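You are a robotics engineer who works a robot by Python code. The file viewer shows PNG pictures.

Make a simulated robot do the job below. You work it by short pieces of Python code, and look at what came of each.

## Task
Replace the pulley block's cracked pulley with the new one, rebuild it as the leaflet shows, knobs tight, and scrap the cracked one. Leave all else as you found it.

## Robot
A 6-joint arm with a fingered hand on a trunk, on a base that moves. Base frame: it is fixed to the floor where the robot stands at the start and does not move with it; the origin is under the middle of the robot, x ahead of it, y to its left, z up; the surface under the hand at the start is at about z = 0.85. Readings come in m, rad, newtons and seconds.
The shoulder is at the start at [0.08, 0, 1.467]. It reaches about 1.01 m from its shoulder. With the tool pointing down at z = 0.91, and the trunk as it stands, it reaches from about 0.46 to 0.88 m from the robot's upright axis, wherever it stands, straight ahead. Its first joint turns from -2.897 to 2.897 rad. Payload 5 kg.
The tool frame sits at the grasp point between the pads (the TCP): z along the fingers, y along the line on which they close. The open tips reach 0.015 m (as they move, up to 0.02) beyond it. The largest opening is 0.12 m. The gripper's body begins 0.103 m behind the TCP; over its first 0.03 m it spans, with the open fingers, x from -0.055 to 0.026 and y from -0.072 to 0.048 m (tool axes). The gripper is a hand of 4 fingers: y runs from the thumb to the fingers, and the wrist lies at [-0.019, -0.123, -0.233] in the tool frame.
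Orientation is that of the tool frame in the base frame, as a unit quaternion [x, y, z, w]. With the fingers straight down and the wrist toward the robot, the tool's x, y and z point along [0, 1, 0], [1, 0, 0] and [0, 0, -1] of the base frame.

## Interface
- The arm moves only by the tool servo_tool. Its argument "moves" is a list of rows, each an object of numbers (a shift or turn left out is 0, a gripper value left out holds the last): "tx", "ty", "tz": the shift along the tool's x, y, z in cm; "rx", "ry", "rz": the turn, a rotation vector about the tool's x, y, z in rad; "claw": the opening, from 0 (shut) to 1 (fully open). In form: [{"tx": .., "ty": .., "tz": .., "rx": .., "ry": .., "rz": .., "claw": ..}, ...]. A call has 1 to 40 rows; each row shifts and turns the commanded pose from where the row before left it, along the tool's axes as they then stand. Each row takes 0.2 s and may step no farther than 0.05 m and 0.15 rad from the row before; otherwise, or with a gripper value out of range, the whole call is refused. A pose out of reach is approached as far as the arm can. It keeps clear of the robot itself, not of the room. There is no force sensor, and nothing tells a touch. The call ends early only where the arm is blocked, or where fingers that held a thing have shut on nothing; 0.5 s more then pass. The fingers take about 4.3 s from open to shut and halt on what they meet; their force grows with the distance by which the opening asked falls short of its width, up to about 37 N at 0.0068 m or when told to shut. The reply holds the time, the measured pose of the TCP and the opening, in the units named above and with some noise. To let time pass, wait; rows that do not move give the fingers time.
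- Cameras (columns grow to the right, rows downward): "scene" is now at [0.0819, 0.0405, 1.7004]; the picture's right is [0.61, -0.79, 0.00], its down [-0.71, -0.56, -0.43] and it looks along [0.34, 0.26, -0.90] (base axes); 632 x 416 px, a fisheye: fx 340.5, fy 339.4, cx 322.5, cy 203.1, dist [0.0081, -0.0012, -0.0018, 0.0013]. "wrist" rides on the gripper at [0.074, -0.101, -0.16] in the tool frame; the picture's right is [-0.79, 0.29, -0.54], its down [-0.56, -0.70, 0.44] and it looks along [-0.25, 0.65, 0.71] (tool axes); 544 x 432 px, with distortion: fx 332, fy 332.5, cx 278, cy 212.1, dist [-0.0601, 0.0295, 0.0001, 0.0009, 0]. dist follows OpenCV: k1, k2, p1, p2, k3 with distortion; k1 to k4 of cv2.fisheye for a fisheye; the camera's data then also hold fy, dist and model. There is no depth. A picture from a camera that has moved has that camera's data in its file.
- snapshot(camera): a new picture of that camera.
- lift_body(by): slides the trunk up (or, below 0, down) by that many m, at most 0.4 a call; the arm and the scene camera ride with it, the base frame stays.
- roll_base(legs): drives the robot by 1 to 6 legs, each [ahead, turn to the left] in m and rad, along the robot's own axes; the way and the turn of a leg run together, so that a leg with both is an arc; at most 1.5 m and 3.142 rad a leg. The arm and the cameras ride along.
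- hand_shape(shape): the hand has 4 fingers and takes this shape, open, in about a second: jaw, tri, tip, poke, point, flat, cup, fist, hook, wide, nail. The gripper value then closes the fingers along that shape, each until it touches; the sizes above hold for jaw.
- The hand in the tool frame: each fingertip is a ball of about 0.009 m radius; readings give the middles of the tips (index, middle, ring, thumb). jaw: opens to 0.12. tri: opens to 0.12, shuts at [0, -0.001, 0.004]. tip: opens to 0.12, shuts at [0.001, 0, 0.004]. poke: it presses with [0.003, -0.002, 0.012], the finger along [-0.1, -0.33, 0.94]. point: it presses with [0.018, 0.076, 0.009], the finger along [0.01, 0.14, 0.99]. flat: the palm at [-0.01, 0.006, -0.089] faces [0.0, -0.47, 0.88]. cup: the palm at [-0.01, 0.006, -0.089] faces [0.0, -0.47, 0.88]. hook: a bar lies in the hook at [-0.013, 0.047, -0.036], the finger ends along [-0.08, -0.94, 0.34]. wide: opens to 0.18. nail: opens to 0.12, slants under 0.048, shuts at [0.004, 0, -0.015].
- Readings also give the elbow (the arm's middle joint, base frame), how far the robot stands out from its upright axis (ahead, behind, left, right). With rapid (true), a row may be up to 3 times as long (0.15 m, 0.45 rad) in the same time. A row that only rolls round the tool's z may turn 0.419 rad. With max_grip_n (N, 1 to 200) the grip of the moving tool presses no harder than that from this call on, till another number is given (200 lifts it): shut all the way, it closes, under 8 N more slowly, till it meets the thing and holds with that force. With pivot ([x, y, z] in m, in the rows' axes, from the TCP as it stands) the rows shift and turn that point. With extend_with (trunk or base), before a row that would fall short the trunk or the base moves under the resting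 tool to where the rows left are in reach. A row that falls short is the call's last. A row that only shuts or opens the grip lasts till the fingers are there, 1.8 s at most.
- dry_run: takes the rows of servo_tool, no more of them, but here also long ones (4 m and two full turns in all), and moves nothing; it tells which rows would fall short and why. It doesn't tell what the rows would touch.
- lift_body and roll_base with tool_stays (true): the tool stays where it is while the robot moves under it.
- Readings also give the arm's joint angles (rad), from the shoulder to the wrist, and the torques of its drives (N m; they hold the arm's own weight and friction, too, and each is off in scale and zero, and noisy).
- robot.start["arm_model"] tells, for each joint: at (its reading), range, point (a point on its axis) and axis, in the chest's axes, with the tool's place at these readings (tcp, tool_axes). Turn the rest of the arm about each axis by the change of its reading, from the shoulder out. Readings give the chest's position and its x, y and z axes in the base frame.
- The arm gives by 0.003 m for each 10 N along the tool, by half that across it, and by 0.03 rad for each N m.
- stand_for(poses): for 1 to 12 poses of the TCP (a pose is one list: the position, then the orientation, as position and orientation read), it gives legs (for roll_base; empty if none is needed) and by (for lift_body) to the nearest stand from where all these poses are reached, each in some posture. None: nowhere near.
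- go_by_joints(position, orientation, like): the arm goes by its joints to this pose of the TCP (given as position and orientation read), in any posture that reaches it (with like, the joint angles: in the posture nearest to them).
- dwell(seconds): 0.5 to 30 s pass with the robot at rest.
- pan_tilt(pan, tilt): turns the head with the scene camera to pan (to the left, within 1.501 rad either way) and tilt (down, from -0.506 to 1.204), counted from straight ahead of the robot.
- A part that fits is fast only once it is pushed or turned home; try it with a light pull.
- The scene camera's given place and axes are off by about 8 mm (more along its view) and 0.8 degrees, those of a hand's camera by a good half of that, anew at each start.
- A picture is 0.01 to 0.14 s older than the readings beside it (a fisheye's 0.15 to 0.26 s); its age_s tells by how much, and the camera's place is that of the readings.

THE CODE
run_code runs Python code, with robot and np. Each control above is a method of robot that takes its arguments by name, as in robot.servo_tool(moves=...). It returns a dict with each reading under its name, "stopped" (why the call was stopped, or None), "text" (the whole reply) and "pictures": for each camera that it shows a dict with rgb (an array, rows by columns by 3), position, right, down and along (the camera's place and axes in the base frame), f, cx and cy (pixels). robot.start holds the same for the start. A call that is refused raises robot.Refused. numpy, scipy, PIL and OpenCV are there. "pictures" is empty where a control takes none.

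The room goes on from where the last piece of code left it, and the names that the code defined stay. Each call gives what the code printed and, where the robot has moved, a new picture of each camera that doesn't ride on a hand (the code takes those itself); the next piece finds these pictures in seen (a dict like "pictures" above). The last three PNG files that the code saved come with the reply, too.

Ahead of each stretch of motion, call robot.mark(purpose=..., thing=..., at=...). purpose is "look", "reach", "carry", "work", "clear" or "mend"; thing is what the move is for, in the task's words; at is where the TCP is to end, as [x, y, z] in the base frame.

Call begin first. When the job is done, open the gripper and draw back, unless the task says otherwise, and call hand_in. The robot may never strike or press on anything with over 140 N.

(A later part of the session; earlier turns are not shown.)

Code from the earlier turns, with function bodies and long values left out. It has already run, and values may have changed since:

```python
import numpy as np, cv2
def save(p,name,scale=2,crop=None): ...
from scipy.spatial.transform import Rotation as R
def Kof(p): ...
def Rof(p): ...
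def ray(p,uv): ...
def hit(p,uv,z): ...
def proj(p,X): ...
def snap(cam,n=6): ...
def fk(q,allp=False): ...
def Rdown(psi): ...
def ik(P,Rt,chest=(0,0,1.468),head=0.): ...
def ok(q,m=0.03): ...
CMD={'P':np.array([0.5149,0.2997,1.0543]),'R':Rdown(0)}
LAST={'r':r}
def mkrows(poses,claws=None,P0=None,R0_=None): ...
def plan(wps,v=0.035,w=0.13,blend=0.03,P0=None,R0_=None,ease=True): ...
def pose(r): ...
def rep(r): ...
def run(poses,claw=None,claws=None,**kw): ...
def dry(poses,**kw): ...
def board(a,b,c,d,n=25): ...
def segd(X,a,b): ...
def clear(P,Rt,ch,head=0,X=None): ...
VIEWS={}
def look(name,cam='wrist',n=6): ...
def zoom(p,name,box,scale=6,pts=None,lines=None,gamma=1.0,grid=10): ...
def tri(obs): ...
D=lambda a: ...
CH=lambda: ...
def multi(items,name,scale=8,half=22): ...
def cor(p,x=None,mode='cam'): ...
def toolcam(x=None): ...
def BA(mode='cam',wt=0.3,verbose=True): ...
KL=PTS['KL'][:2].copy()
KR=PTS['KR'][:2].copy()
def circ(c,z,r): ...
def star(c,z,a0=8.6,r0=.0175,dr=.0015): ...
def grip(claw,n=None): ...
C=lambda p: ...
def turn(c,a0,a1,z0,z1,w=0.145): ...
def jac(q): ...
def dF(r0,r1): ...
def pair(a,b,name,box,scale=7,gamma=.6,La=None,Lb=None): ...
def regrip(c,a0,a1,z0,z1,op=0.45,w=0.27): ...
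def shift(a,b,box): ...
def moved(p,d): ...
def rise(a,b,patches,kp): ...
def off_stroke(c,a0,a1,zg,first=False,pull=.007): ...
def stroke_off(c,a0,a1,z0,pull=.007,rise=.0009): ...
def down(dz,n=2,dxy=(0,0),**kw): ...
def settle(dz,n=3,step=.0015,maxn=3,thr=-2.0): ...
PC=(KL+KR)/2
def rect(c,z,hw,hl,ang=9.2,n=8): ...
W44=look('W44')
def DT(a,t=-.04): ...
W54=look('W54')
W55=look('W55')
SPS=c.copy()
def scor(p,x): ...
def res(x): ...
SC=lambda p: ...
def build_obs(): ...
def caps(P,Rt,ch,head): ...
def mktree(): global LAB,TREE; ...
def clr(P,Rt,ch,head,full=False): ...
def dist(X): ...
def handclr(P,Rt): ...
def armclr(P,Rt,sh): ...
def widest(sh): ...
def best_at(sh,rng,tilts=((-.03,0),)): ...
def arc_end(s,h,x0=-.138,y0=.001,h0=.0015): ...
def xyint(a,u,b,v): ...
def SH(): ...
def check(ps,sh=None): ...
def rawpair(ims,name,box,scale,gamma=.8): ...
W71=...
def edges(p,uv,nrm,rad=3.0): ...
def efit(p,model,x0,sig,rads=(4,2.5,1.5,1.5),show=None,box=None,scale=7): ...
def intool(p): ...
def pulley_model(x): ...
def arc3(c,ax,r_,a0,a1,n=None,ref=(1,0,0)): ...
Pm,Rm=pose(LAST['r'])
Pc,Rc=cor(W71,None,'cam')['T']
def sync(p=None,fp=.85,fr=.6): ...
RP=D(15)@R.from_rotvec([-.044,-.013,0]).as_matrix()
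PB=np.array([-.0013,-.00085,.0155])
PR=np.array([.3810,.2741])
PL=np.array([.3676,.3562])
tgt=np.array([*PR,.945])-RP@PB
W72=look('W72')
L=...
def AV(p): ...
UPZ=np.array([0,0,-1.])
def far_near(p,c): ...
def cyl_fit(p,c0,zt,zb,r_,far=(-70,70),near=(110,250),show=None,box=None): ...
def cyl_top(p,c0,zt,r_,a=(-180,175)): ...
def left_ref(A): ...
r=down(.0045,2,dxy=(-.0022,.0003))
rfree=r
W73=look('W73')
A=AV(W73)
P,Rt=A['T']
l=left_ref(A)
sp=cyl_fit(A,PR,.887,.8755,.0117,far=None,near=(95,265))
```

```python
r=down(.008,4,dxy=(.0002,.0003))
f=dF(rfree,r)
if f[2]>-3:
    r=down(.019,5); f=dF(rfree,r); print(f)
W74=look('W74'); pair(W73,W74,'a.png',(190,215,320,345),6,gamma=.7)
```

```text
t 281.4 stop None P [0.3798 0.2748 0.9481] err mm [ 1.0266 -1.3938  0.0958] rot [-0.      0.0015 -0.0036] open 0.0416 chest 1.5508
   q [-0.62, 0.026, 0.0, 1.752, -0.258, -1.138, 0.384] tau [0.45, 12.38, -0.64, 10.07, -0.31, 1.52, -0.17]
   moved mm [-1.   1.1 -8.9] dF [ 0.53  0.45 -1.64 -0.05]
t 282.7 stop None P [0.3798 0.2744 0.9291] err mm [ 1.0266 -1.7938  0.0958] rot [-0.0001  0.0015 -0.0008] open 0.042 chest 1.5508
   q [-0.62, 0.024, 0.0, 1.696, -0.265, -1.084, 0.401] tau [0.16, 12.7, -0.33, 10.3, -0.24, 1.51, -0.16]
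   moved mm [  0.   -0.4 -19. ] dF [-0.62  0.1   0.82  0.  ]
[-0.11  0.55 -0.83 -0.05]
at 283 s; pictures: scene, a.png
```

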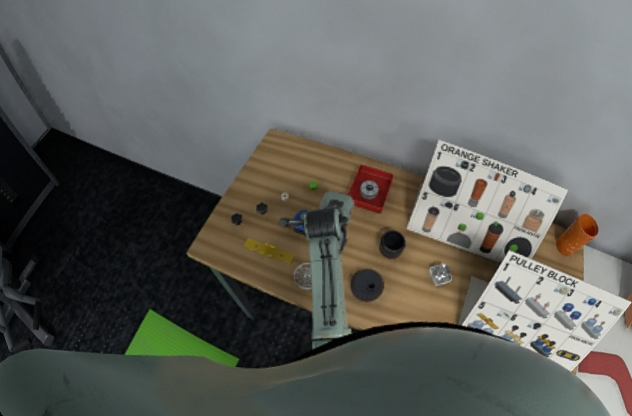

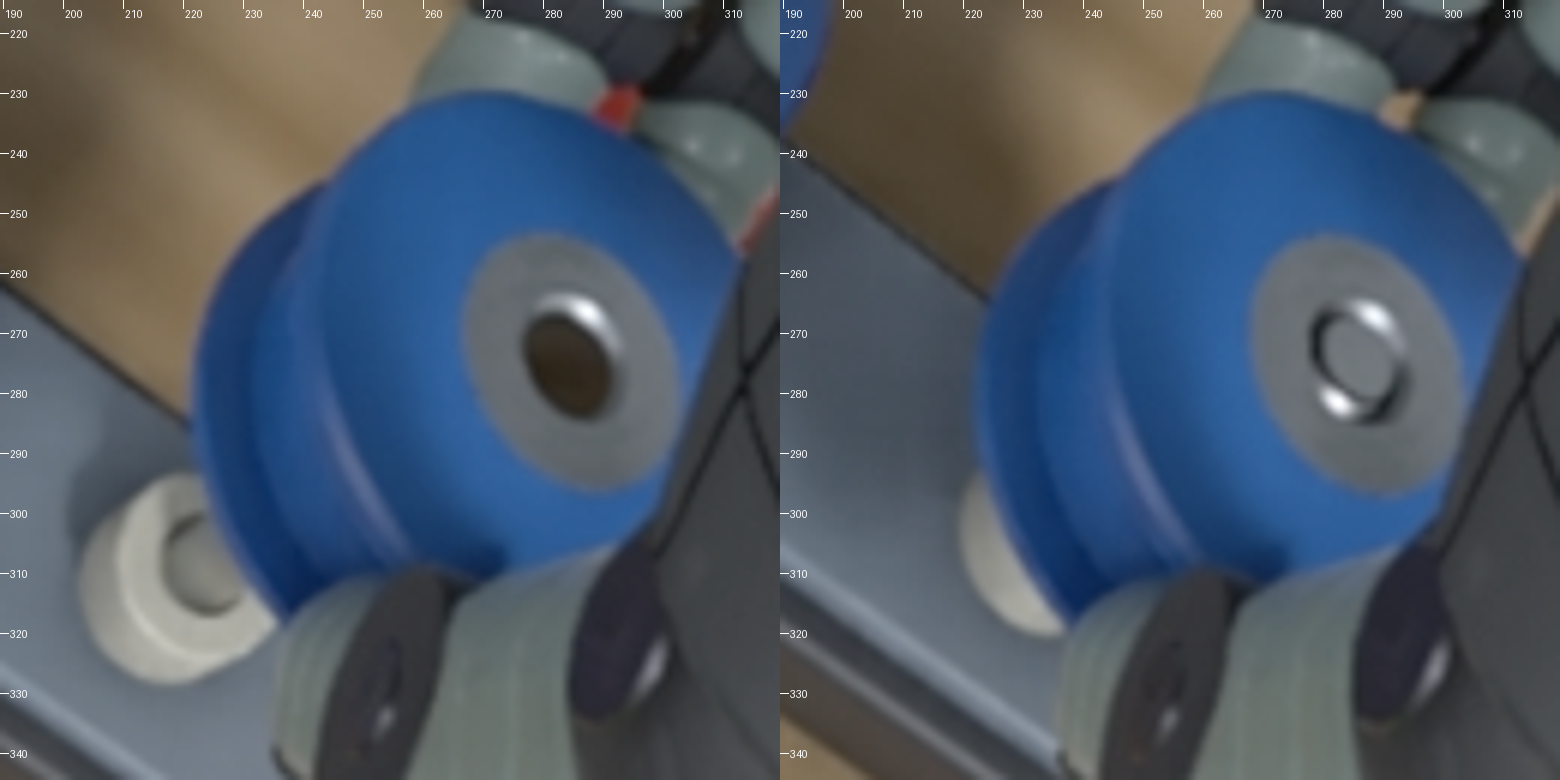

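```python
r=down(.0225,5)
if settle(.0045,2,step=.0012,thr=-2.5):
    W75=look('W75')
    robot.mark(purpose='clear',thing='new pulley',at=[*KR,0.96])
    P=CMD['P']+[0,0,.0012]
    r=run([(P,CMD['R']),(P,CMD['R'])],claws=[None,.6]); print(r['fingertips'])
W76=look('W76'); A=AV(W76)
x,e,n=efit(intool(W76),pulley_model,[0,-.001,-.008,.01,-.04,.0128,.0285,.022],[.005,.005,.003,.1,.1,.002,.002,.003]); P,Rt=A['T']; print(np.round(x*1000,1),'top',P+Rt@x[:3])
L=[circ(PR,z,rr) for z,rr in((.938,.004),(.911,.0062),(.911,.0285),(.889,.0285))]+[circ(PL,z,rr) for z,rr in((.911,.0285),(.889,.0285))]
zoom(A,'a.png',(100,130,330,350),5,lines=L,gamma=.7)
```

```text
t 284.0 stop None P [0.3806 0.2755 0.9074] err mm [ 1.8266 -0.6938  0.8958] rot [-0.0001  0.0015 -0.0008] open 0.0422 chest 1.5508
   q [-0.62, 0.023, 0.0, 1.635, -0.276, -1.021, 0.421] tau [0.05, 11.16, -0.36, 9.85, -0.36, 0.99, -0.25]
   moved mm [  0.8   1.1 -21.7] dF [-1.94 -1.61  0.31  0.03]
t 284.9 stop None P [0.38   0.2744 0.903 ] err mm [ 1.2266 -1.7938  0.9958] rot [-0.0013 -0.0001 -0.0008] open 0.0422 chest 1.5509
   q [-0.62, 0.023, 0.0, 1.621, -0.278, -1.009, 0.424] tau [0.0, 11.2, -0.87, 8.71, -0.31, 0.62, -0.22]
   moved mm [-0.6 -1.1 -4.4] dF [ 0.04  0.   -1.82 -0.09]
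t 285.1 stop None P [0.38   0.2744 0.9029] err mm [ 1.2266 -1.7938  2.0958] rot [-0.0013 -0.0001 -0.0008] open 0.0423 chest 1.5509
   q [-0.62, 0.023, 0.0, 1.621, -0.278, -1.007, 0.426] tau [-0.23, 10.61, -0.3, 7.75, -0.36, 0.71, -0.23]
   moved mm [ 0.   0.  -0.1] dF [ 1.8   0.9  -3.14  0.04]
contact -4.96 0.0012000000000000509
t 286.9 stop None P [0.3783 0.2749 0.9018] err mm [-0.4734 -1.2938 -0.2042] rot [ 0.0015  0.0003 -0.0008] open 0.071 chest 1.5508
   q [-0.62, 0.021, 0.0, 1.623, -0.278, -1.009, 0.424] tau [0.75, 13.54, -0.78, 10.02, -0.35, 1.45, -0.15]
[[0.011, 0.0451, 0.0051], [-0.0112, 0.045, 0.0052], [-0.0323, -0.0075, -0.0665], [-0.0001, -0.0457, 0.0031]]
[ -1.1   1.1  -8.8  34.3 -39.5  12.9  28.3  24. ] top [0.3796 0.2737 0.9112]
at 287 s; pictures: scene, a.png
```

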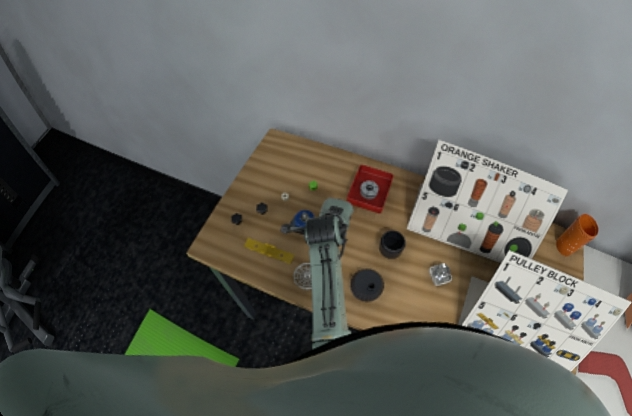

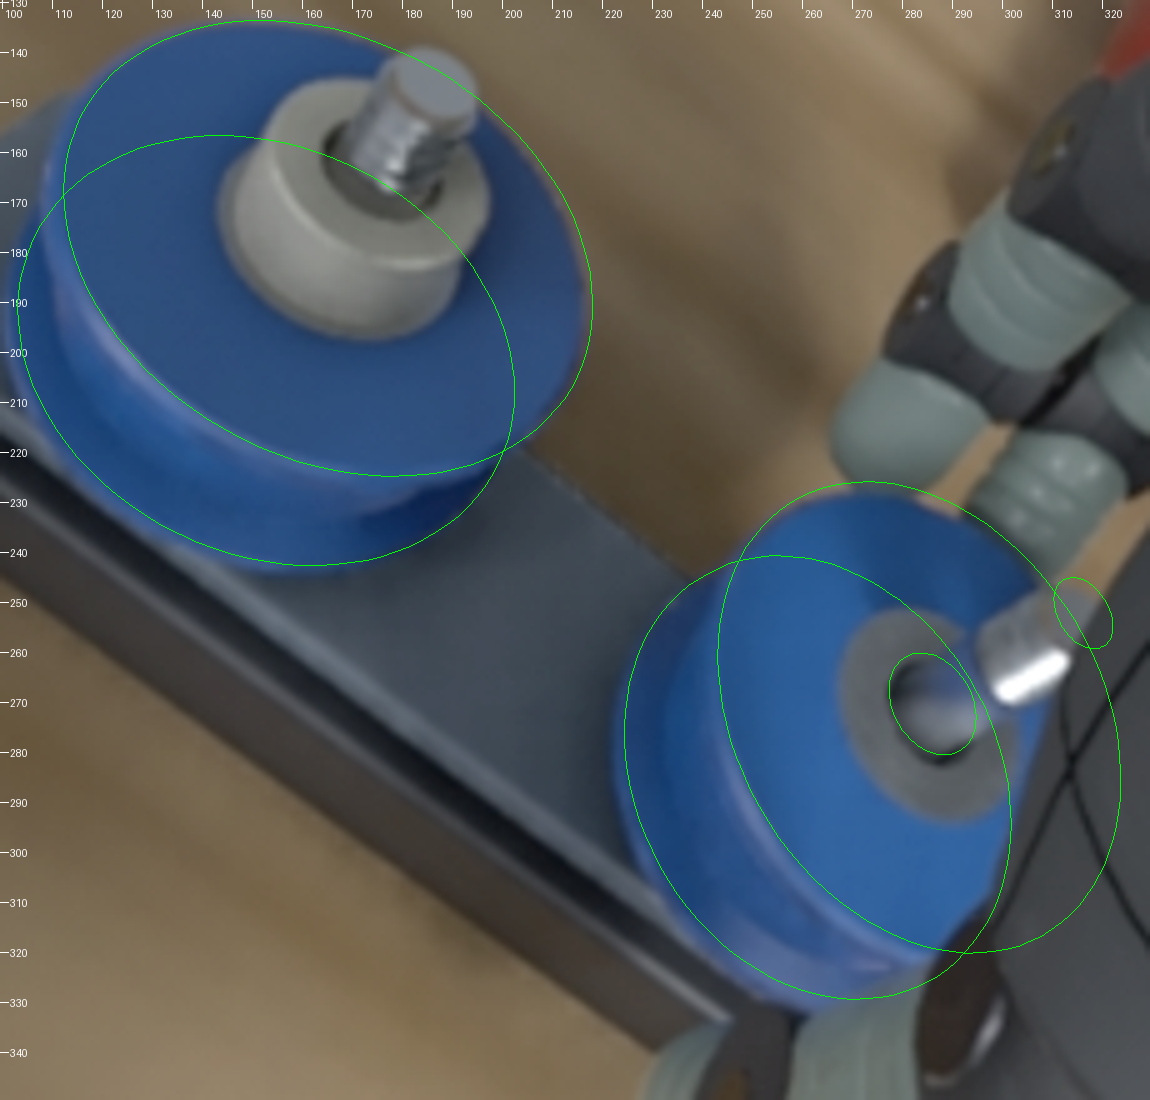

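```python
sync(W76)
RS=DT(35,-.012); off=RS@np.array([0,.0015,0])
robot.mark(purpose='reach',thing='upper spacer',at=[*SPS,0.866])
ps=plan([((*CMD['P'][:2],.968),DT(15,-.04)),((0.422,0.43,.965),DT(33,-.015)),((*(SPS+off[:2]),.915),RS),((*(SPS+off[:2]),.882),RS)],v=[.018,.035,.025,.015],blend=.025)
cl=[None]*len(ps); cl[5]=.28
r=run(ps,claws=cl); print(r['fingertips']); W77=look('W77'); A=AV(W77)
c,e,n=cyl_fit(A,SPS,.8618,.8507,.0117,far=(-80,80),near=(100,200),show='a.png',box=(215,235,320,340)); print(c,e,n,SPS,A['T'][0])
```

```text
t 290.4 stop None P [0.4309 0.476  0.8826] err mm [1.0207 0.715  0.6   ] rot [ 0.0037 -0.0002 -0.0031] open 0.0343 chest 1.5508
   q [-0.773, 0.503, 0.0, 0.89, -0.147, -0.747, 0.237] tau [-0.02, 23.58, -0.34, 9.67, -0.09, 1.61, -0.12]
[[0.0113, 0.0257, 0.0054], [-0.0116, 0.0254, 0.0051], [-0.0332, -0.0089, -0.066], [0.0001, -0.0273, 0.003]]
[0.4257 0.4757 0.0115] 0.34301962940553526 59 [0.4287 0.4744] [0.4299 0.4764 0.882 ]
at 290 s; pictures: scene, a.png
```

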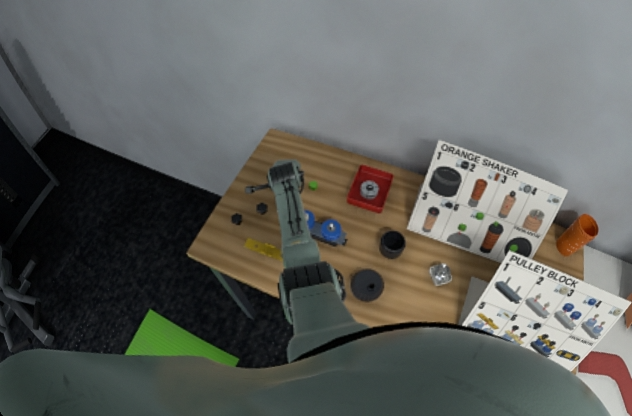

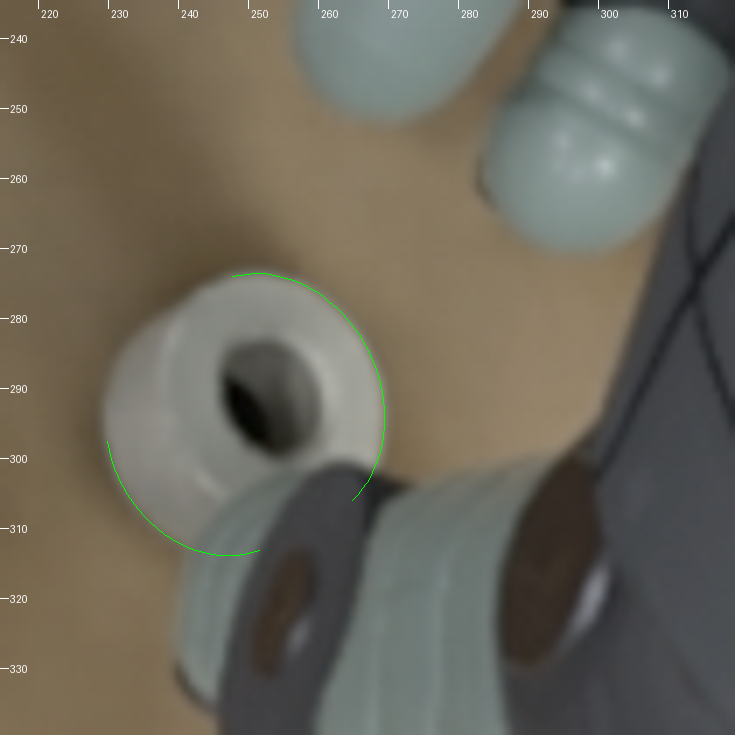

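```python
print('W55',cyl_fit(AV(W55),SPS,.8618,.8507,.0117,far=(-60,80),near=(100,240)),AV(W55)['T'][0])
r=down(.0125,3,dxy=(-.0022,.0002)); rfree=r
W78=look('W78'); A=AV(W78)
c,e,n=cyl_fit(A,SPS,.8618,.8507,.0117,far=(-60,80),near=(100,190),show='a.png',box=(215,235,320,340)); print(c,e,n,A['T'][0],A['T'][1].T@(np.array([c[0],c[1],.862])-A['T'][0]))
```

```text
W55 (array([0.4274, 0.4752, 0.0115]), 0.14379626559051387, 68) [0.4292 0.4754 0.8659]
t 291.4 stop None P [0.4287 0.4765 0.8708] err mm [1.0207 1.015  1.3   ] rot [ 0.0037 -0.0002 -0.0031] open 0.0343 chest 1.5508
   q [-0.775, 0.515, 0.0, 0.829, -0.157, -0.698, 0.253] tau [0.05, 23.82, -0.77, 9.13, 0.0, 1.39, -0.28]
   moved mm [ -2.2   0.5 -11.8] dF [-1.03 -0.94  0.87  0.15]
[0.4268 0.4758 0.0115] 0.18970511864431477 46 [0.4283 0.4767 0.87  ] [ 0.0001 -0.0018  0.008 ]
at 291 s; pictures: scene, a.png
```

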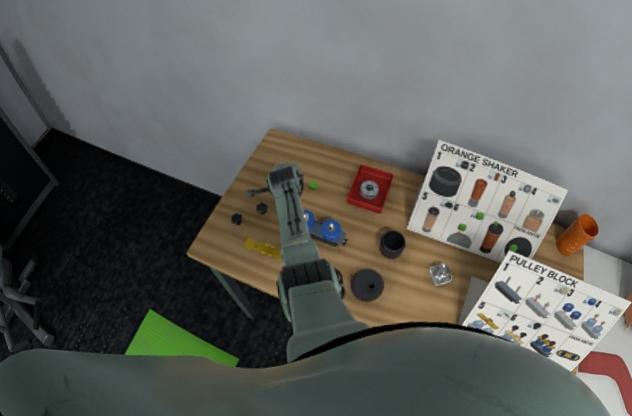

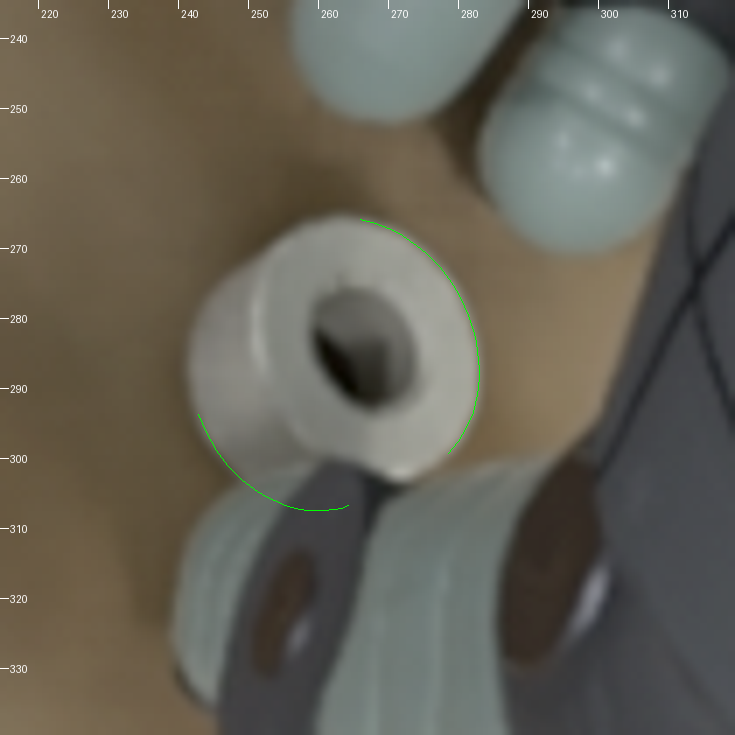

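```python
r=down(.0038,2); W79=look('W79'); print(shift(W55,W79,(246,266,288,296)),AV(W79)['T'][0])
if dF(rfree,r)[2]>-2.2:
    r0=r; r=grip(0,9); print(dF(r0,r))
W80=look('W80'); pair(W54,W80,'a.png',(215,225,320,340),7,gamma=.7)
```

```text
t 292.0 stop None P [0.4301 0.4757 0.8651] err mm [ 2.4207  0.215  -0.6   ] rot [ 0.0037 -0.0002 -0.0031] open 0.0343 chest 1.5508
   q [-0.775, 0.522, 0.0, 0.805, -0.161, -0.681, 0.258] tau [0.45, 23.53, -0.18, 9.19, -0.03, 1.33, -0.22]
   moved mm [ 1.4 -0.8 -5.7] dF [ 0.11 -0.4   0.02 -0.1 ]
[1.02 1.03] [0.4295 0.4759 0.8647]
t 293.7 stop None P [0.4298 0.4754 0.8651] err mm [ 2.1207 -0.085  -0.6   ] rot [ 0.0037 -0.0002 -0.0031] open 0.0131 chest 1.5508
   q [-0.775, 0.52, 0.0, 0.806, -0.161, -0.682, 0.258] tau [0.51, 23.01, -0.64, 9.36, -0.15, 1.42, -0.11]
   tips [[0.0107, 0.0135, 0.0045], [-0.0111, 0.0137, 0.0052], [-0.0328, -0.0085, -0.0715], [-0.0001, -0.0193, 0.0027]]
[ 0.92  0.55 -1.18 -0.12]
at 294 s; pictures: scene, a.png
```

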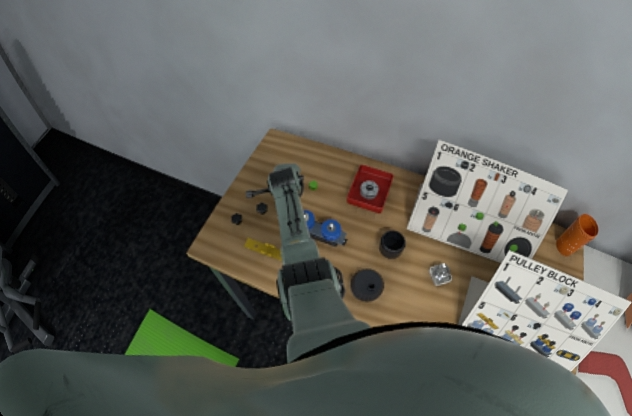

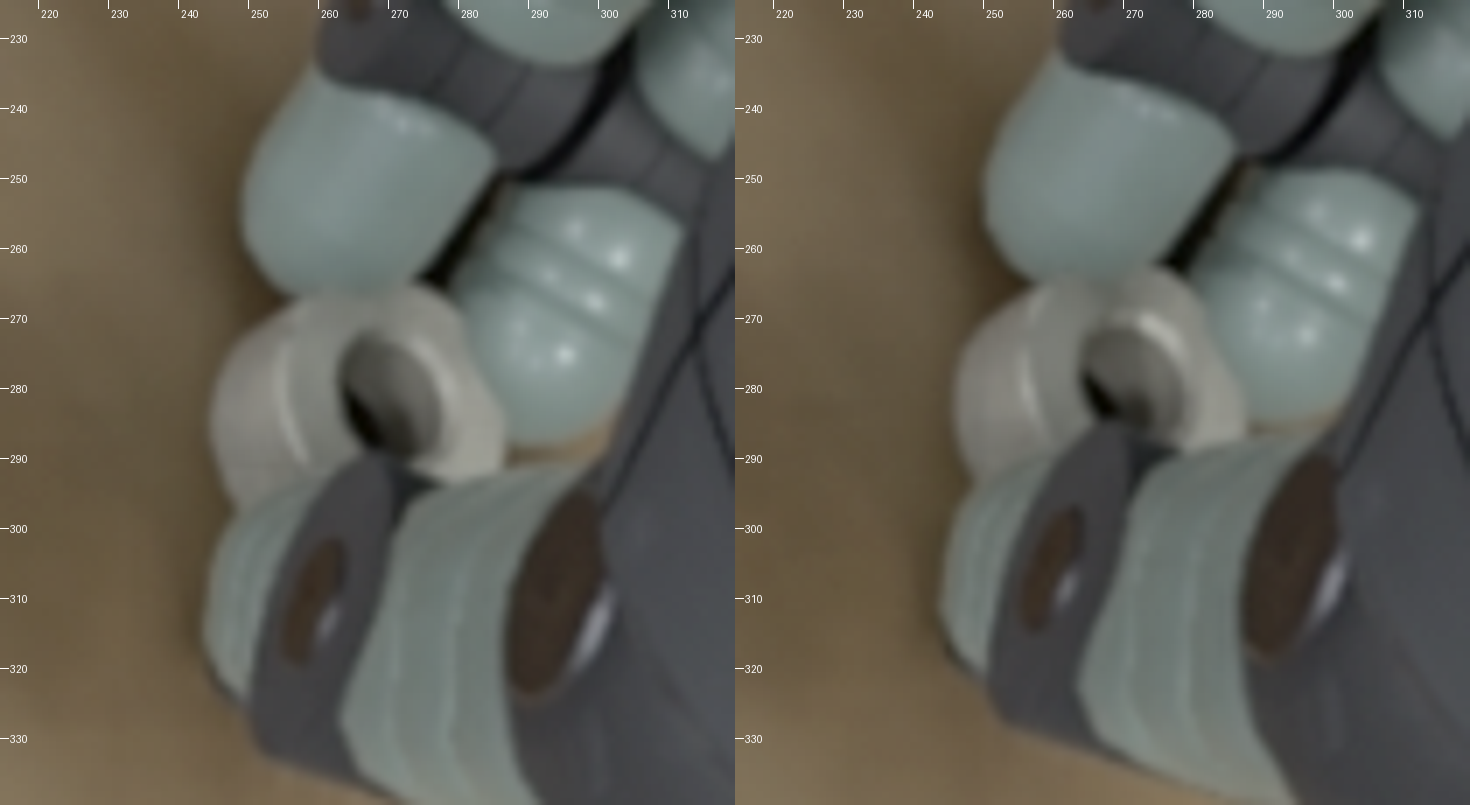

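```python
sync(W80)
robot.mark(purpose='carry',thing='upper spacer, onto the new pulley',at=[*KR,0.926])
RS2=DT(20,-.012); PR=np.array([.3803,.2739])
ps=plan([((*CMD['P'][:2],.915),RS),((0.422,0.41,.975),DT(32,-.012)),((*PR,.974),RS2)],v=[.015,.03,.025],blend=.03)
r=run(ps); print(r['fingertips']); W81=look('W81'); A=AV(W81)
def spacer_model(x):
    c=x[:3]; ax=np.array([x[3],x[4],1.]); ax/=np.linalg.norm(ax)
    return [arc3(c+ax*.0113,ax,.0115,-45,35,20),arc3(c+ax*.0003,ax,.0115,80,102,7),arc3(c+ax*.0003,ax,.0115,160,180,6),np.linspace(arc3(c+ax*.003,ax,.0115,37,37,1)[0],arc3(c+ax*.010,ax,.0115,37,37,1)[0],8),arc3(c+ax*.0006,ax,x[5],-40,100,25)]
for nm in ('W79','W80','W81'):
    p=VIEWS[nm]; x,e,n=efit(intool(p),spacer_model,[0,-.001,.003,0,-.012,.0055],[.004,.004,.0003,.02,.02,.0005],rads=(3,2,1.5),show='b.png',box=(215,235,320,340)); print(nm,np.round(x*1000,1),e,n)
print(cyl_fit(AV(W79),SPS,.8618,.8507,.0117,far=(-60,80),near=(100,190))[0], AV(W79)['T'][0])
zoom(A,'a.png',(110,180,310,350),7,lines=[circ(PR,.938,.004),circ(PR,.9113,.013),circ(PL,.938,.004)],gamma=.7)
```

```text
t 297.0 stop None P [0.381  0.2729 0.9758] err mm [ 0.7 -1.   1.8] rot [ 0.0067 -0.0012  0.0036] open 0.013 chest 1.5508
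   q [-0.571, 0.042, 0.0, 1.82, -0.136, -1.213, 0.22] tau [-0.15, 13.92, -0.76, 9.86, -0.19, 1.38, -0.14]
[[0.0107, 0.0135, 0.0045], [-0.0111, 0.0137, 0.0052], [-0.0329, -0.0047, -0.0785], [-0.0002, -0.018, 0.0028]]
W79 [  0.5  -2.4   3.  -13.1 -16.    5.5] 0.3238195652247397 64
W80 [  0.5  -0.6   3.   -3.4 -10.1   5.4] 0.3367506390028829 66
W81 [  0.4  -1.2   3.    3.6 -14.5   5.6] 0.3927082999282241 58
[0.4271 0.4747 0.0115] [0.4295 0.4759 0.8647]
at 297 s; pictures: scene, b.png, a.png
```

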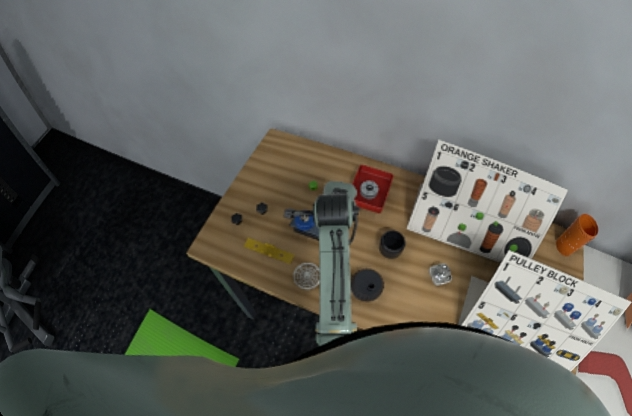

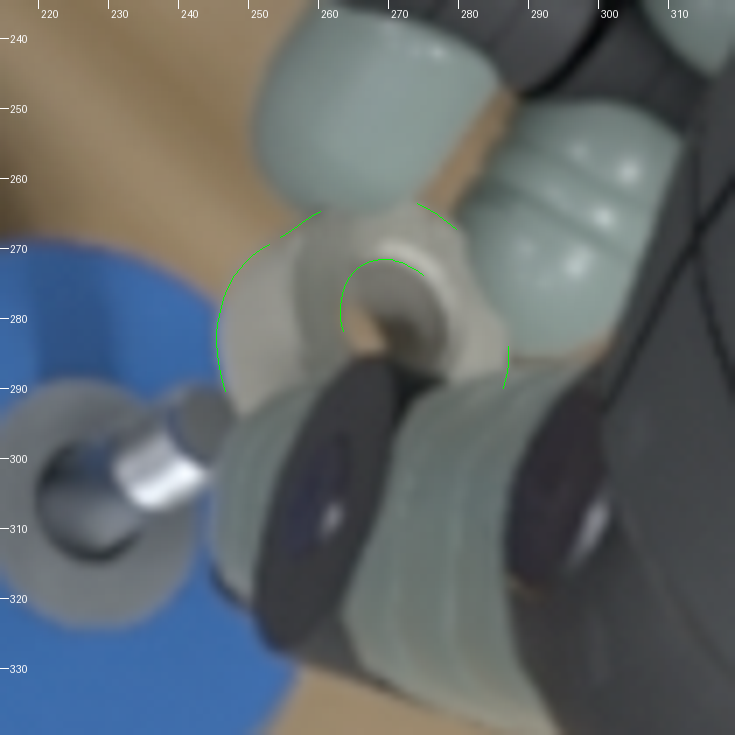

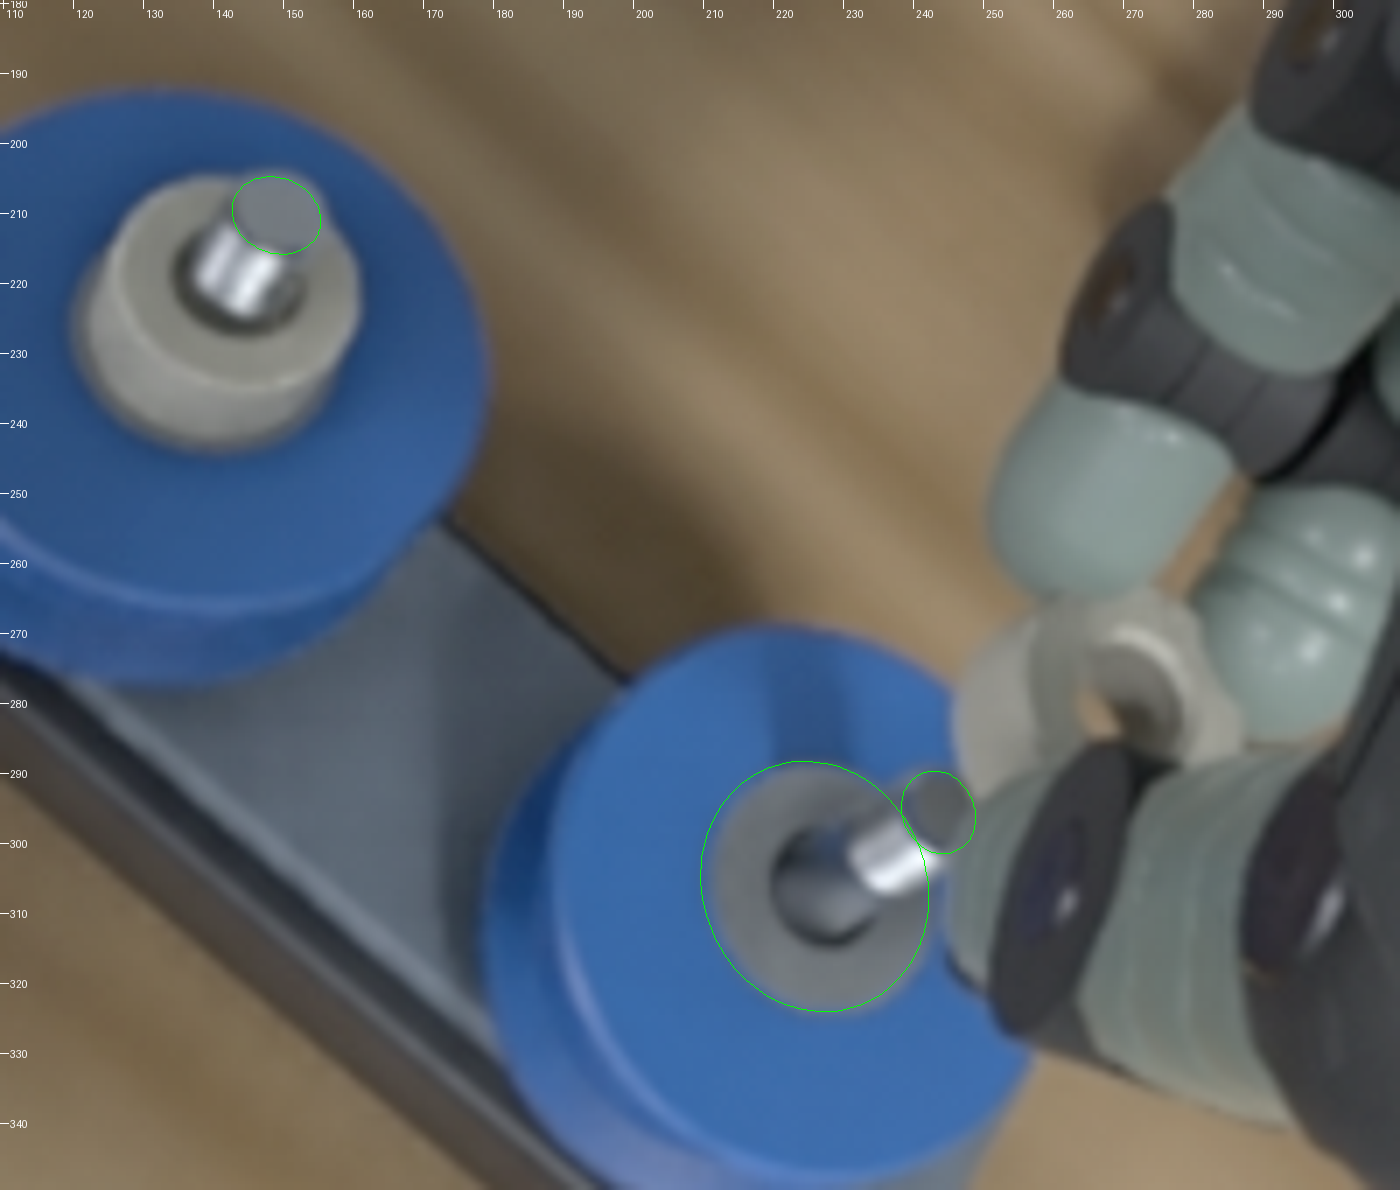

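```python
SB=np.array([.0003,-.001,.0148]); DLR=np.array([.0131,-.0831])
def right_post(A):
    a=left_ref(A)+DLR; b=cyl_fit(A,PR,.911,.8885,.0287,far=None,near=(120,250))[0]; ref=far_near(A,PR)
    return a,b[:2]
P,Rt=A['T']; a,b=right_post(A); top=hit(A,(243.3,295.3),.938)[:2]; print(a,b,top,P+Rt@SB)
post=(a+top)/2; dl=post-a; db=post-b
e=post-(P+Rt@SB)[:2]
r=down((P+Rt@SB)[2]-.9415,4,dxy=e); rfree=r
W82=look('W82'); A=AV(W82); P,Rt=A['T']; a,b=right_post(A); print(a+dl,b+db,P+Rt@SB)
pair(W81,W82,'a.png',(205,235,320,340),7,gamma=.7)
```

```text
[0.3811 0.2733] [0.3803 0.273 ] [0.3802 0.2742] [0.3806 0.2733 0.9606]
t 298.3 stop None P [0.3824 0.2756 0.9558] err mm [2.0669 1.3016 0.9399] rot [ 0.0039 -0.0017 -0.0036] open 0.013 chest 1.5508
   q [-0.576, 0.037, 0.0, 1.77, -0.15, -1.162, 0.244] tau [0.86, 12.65, -0.41, 9.45, -0.03, 1.53, -0.29]
   moved mm [  1.4   2.7 -20. ] dF [ 1.24  0.33 -2.09  0.17]
[0.3809 0.2748] [0.3811 0.2751] [0.3812 0.276  0.9406]
at 298 s; pictures: scene, a.png
```

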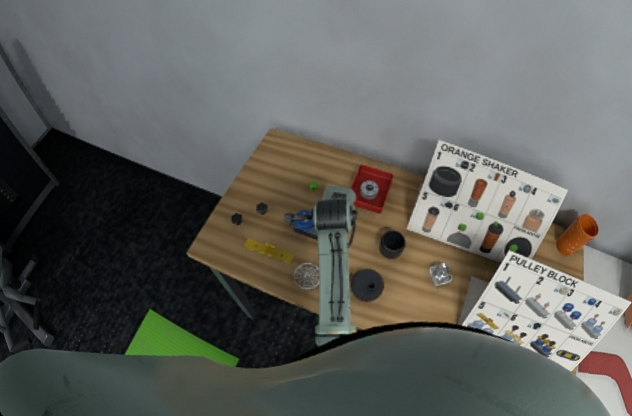

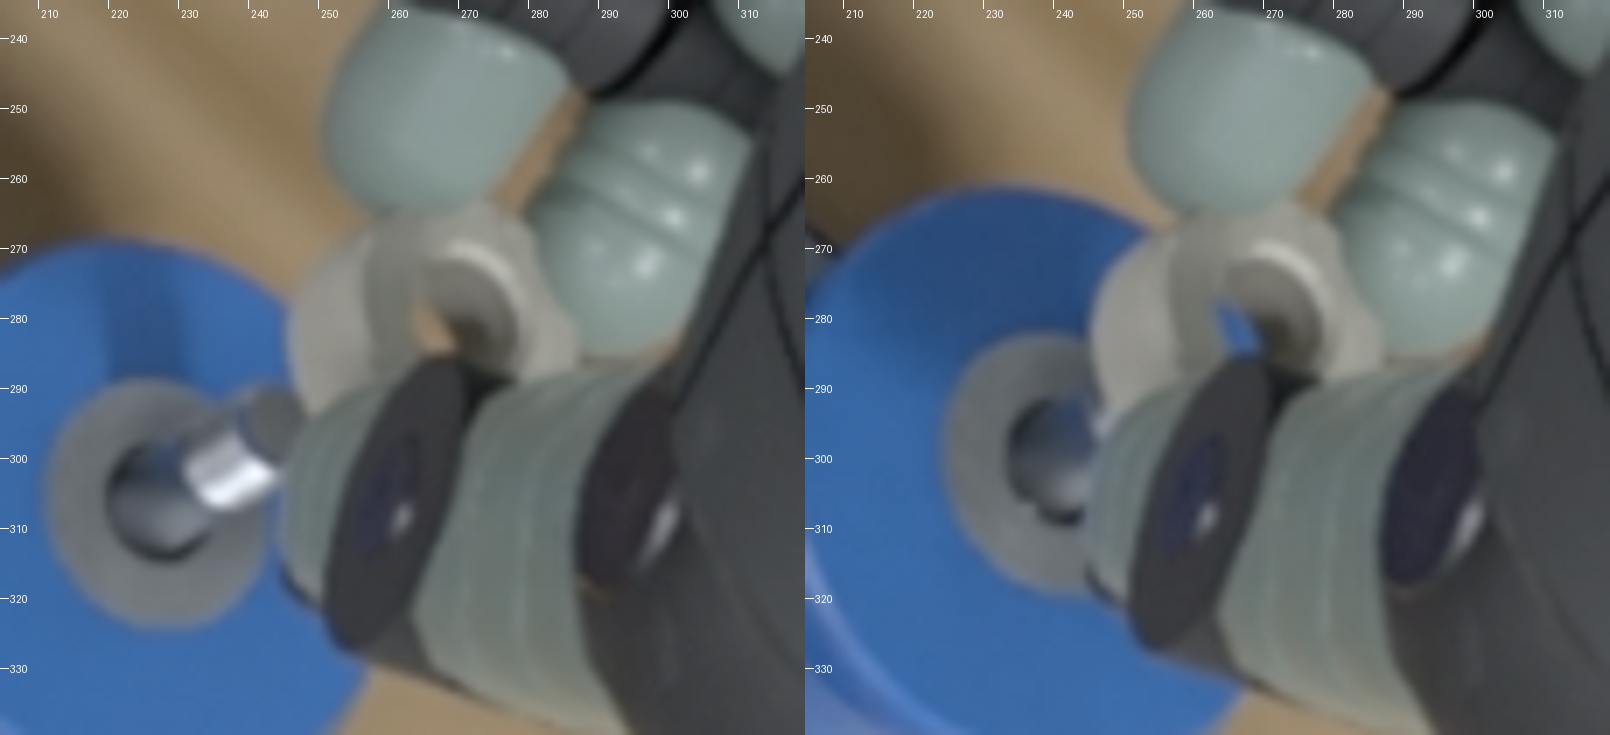

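```python
P=CMD['P']+[-.0002,-.001,0]; r0=LAST['r']
r=run([(P+[0,0,-z],CMD['R']) for z in (.0005,.0025,.0045,.006)]); print(np.array(r['position'])-r0['position'],dF(r0,r))
W83=look('W83'); pair(W82,W83,'a.png',(205,235,320,340),7,gamma=.7)
```

```text
t 299.4 stop None P [0.3798 0.2723 0.9514] err mm [-0.3331 -0.9984  2.5399] rot [ 0.0039 -0.0017 -0.0036] open 0.013 chest 1.5508
   q [-0.574, 0.033, 0.0, 1.758, -0.148, -1.145, 0.244] tau [0.14, 13.39, -0.52, 9.4, -0.13, 1.44, -0.09]
[-0.0026 -0.0033 -0.0044] [-0.37  0.25  0.44 -0.22]
at 299 s; pictures: scene, a.png
```

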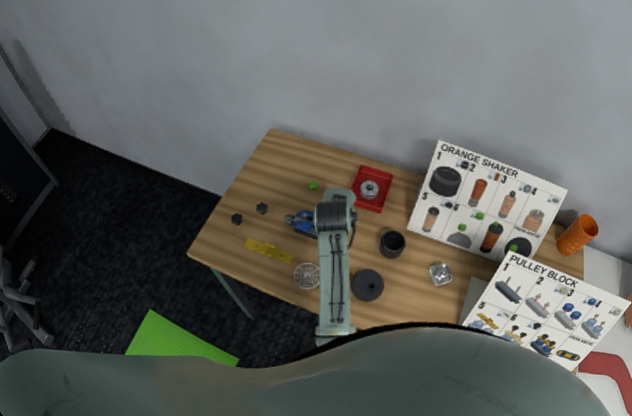

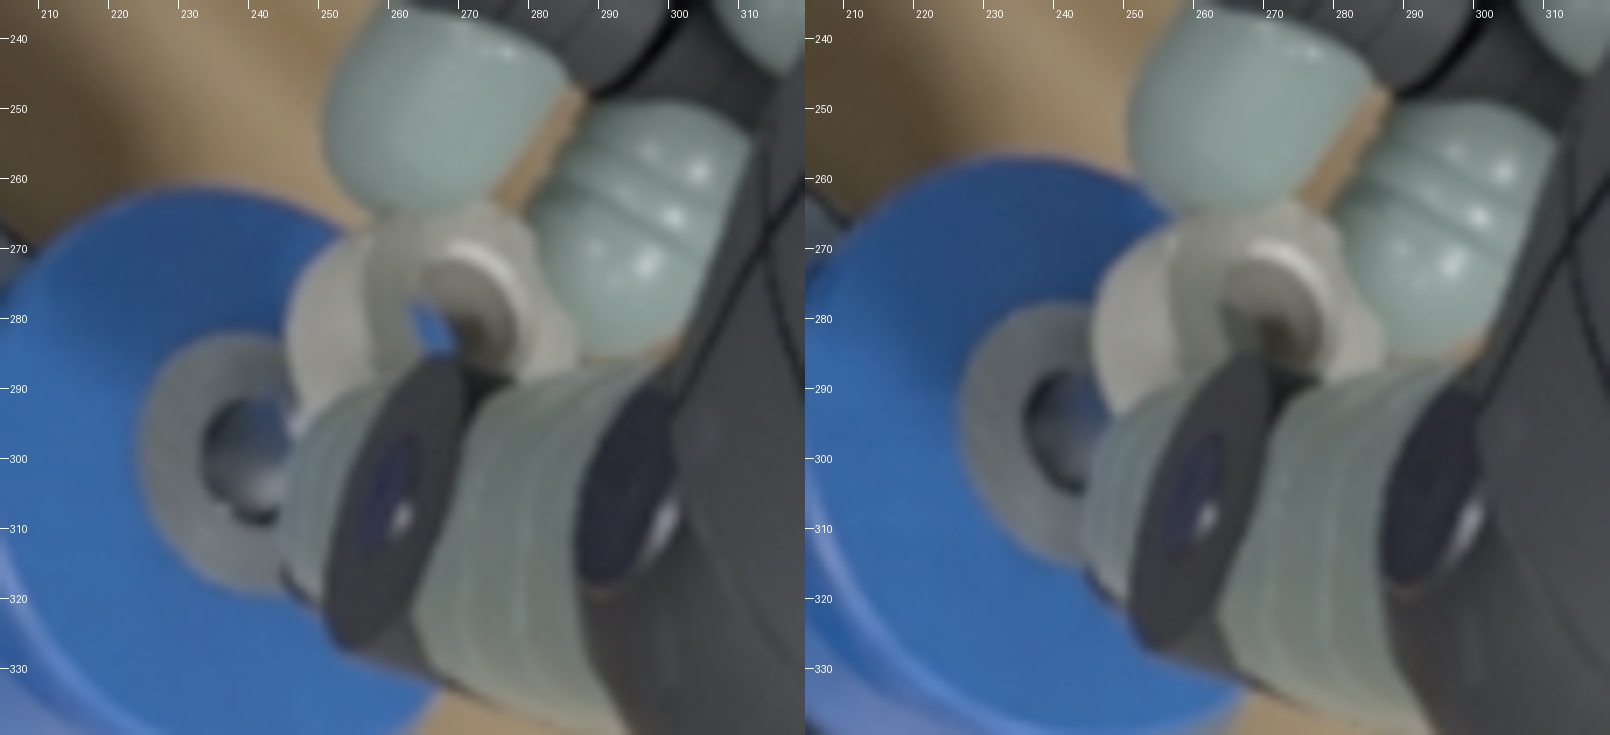

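```python
r0=LAST['r']; r=down(.006,3)
if dF(r0,r)[2]>-2.5:
    r=down(.0155,4); print(dF(r0,r))
W84=look('W84'); pair(W83,W84,'a.png',(205,235,320,340),7,gamma=.7); print(AV(W84)['T'][0])
```

```text
t 300.4 stop None P [0.3804 0.2737 0.9436] err mm [0.2669 0.4016 0.7399] rot [ 0.0039 -0.0017 -0.0036] open 0.013 chest 1.5508
   q [-0.576, 0.033, 0.0, 1.74, -0.152, -1.127, 0.25] tau [0.14, 13.28, -0.38, 8.93, 0.1, 1.43, -0.25]
   moved mm [ 0.6  1.4 -7.8] dF [ 0.24  0.57 -1.13  0.21]
t 301.5 stop None P [0.3803 0.2738 0.9284] err mm [0.1669 0.5016 1.0399] rot [ 0.0039 -0.0017 -0.0036] open 0.013 chest 1.5508
   q [-0.574, 0.031, 0.0, 1.695, -0.154, -1.084, 0.255] tau [0.25, 13.04, -0.68, 9.54, -0.12, 1.58, -0.19]
   moved mm [ -0.1   0.1 -15.2] dF [ 0.19 -0.51  0.92 -0.08]
[ 0.41  0.08 -0.22  0.13]
[0.3813 0.2743 0.9287]
at 302 s; pictures: scene, a.png
```

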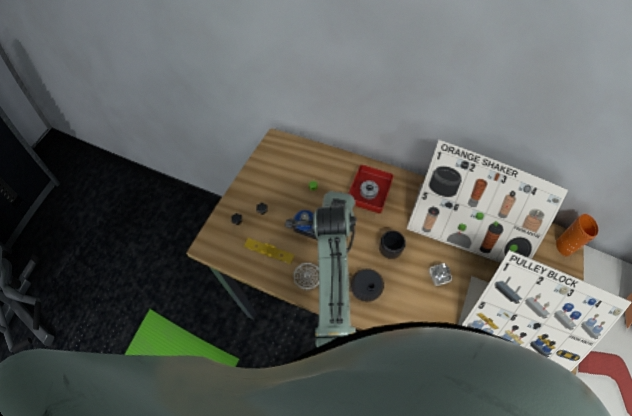

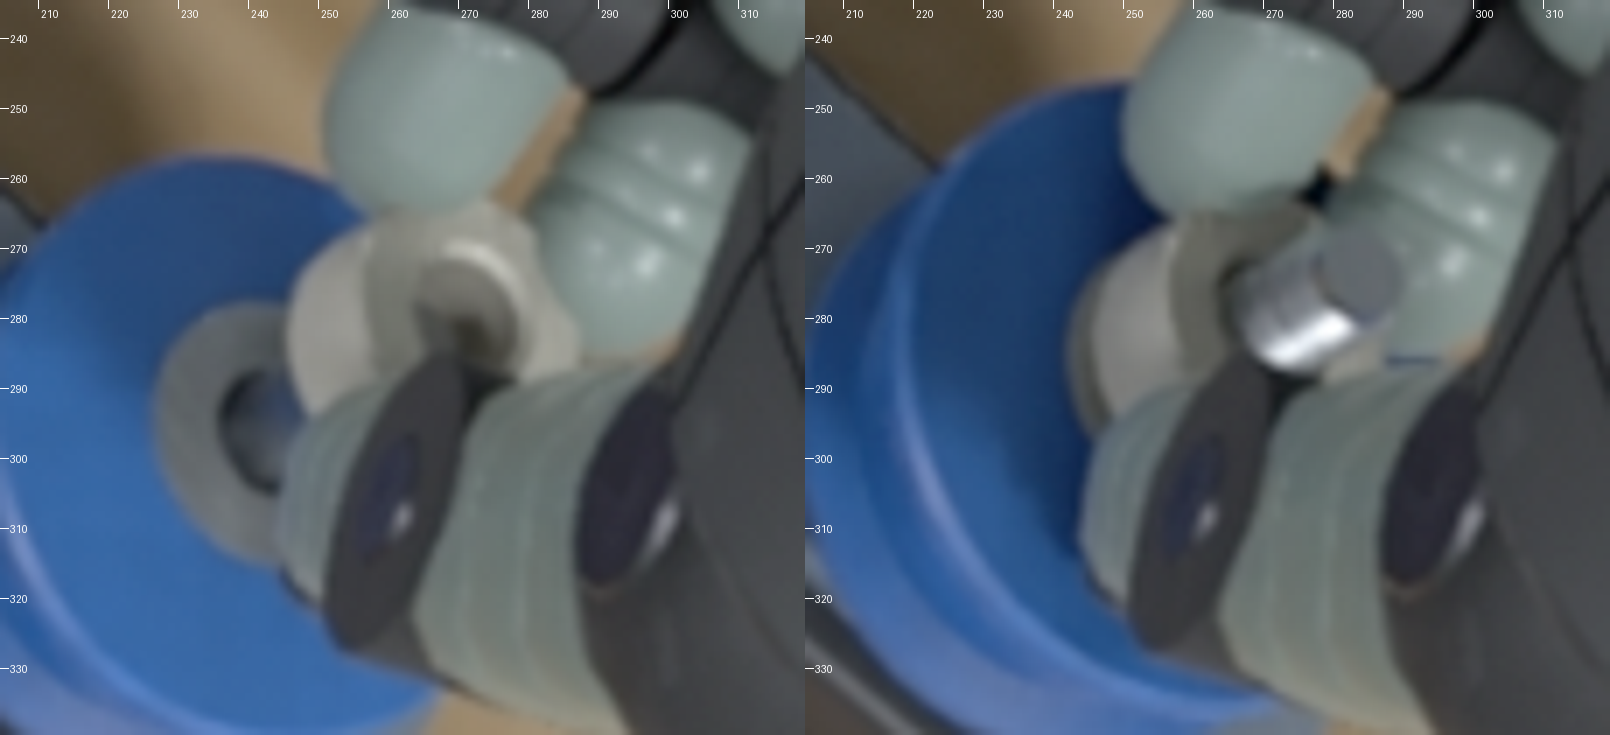

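```python
r=down(.002,1)
robot.mark(purpose='clear',thing='upper spacer',at=[*KR,0.966])
r=grip(.3)
r=run(plan([(CMD['P']+[0,0,.04],CMD['R'])],v=.015)); W85=look('W85'); A=AV(W85); sync(W85)
L=[circ(c,z,rr) for c in (PL,PR) for z,rr in((.938,.004),(.9235,.0115),(.9113,.0115),(.911,.0287))]
zoom(A,'a.png',(80,175,300,360),6,lines=L,gamma=.7)
def plate_model(x,zt=None,right=False):
    """x: centre xyz of top face, yaw, roll, pitch (world)"""
    Rm=R.from_rotvec([0,0,x[3]]).as_matrix()@R.from_rotvec([x[4],x[5],0]).as_matrix(); hw,hl,tk,tl,th_,hr,hy=PD
    seg=lambda a,b,n:np.linspace(a,b,n)
    Cs=[seg([hw,hl-.002,0],[hw,tl+.006,0],30),seg([-hw,hl-.002,-tk],[-hw,tl+.001,-tk],30),seg([-hw+.002,hl,0],[hw-.002,hl,0],20),seg([hw,tl-.002,th_],[hw,-tl+.002,th_],20),arc3([0,hy,0],[0,0,1],hr,100,230,20)]
    return [c@Rm.T+x[:3] for c in Cs]
PD=[.0163,.0785,.003,.0155,.012,.0058,.0421]
for nm,x0 in (('W38',[*PC,.9265,.16,0,0]),('W39',[*PC,.9265,.16,0,0]),('W43',[.240,.4055,.853,.16,0,0])):
    B=AV(VIEWS[nm]); x,e,n=efit(B,plate_model,x0,[.004,.004,.0002,.05,.001,.001],rads=(5,3,2,1.5),show='b.png',box=(120,170,330,350),scale=5); print(nm,x,e,n,B['T'][0])
```

```text
t 302.1 stop None P [0.3815 0.2745 0.9278] err mm [1.3669 1.2016 2.4399] rot [ 0.0039 -0.0017 -0.0036] open 0.0138 chest 1.5508
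   q [-0.574, 0.031, 0.0, 1.689, -0.155, -1.079, 0.257] tau [0.12, 12.68, -0.92, 9.58, -0.07, 1.61, -0.11]
   moved mm [ 1.2  0.7 -0.6] dF [-0.1   0.31 -0.17 -0.08]
t 303.6 stop None P [0.3815 0.2746 0.9277] err mm [1.3669 1.3016 2.3399] rot [ 0.0039 -0.0017 -0.0036] open 0.0368 chest 1.5508
   q [-0.574, 0.031, 0.0, 1.689, -0.155, -1.079, 0.257] tau [0.26, 13.13, -1.21, 9.57, -0.14, 1.49, -0.26]
   tips [[0.0108, 0.0266, 0.0049], [-0.0129, 0.0269, 0.0049], [-0.0325, -0.0078, -0.067], [-0.0004, -0.0282, 0.0027]]
t 304.9 stop None P [0.3813 0.2738 0.9654] err mm [1.1669 0.5016 0.0399] rot [ 0.0039 -0.0017 -0.0036] open 0.0368 chest 1.5508
   q [-0.574, 0.04, 0.0, 1.794, -0.147, -1.19, 0.236] tau [-0.07, 13.52, -0.57, 9.92, -0.26, 1.4, -0.15]
W38 [0.3731 0.3148 0.9264 0.1415 0.     0.    ] 0.4908015881227887 104 [0.3739 0.3139 0.9727]
W39 [ 0.3743  0.3136  0.9264  0.1526 -0.      0.0001] 0.4615351673371495 86 [0.3749 0.3137 0.9337]
W43 [ 0.2433  0.4063  0.8527  0.1808 -0.      0.0001] 0.291849107209479 120 [0.2388 0.4056 0.8655]
at 305 s; pictures: scene, a.png, b.png
```

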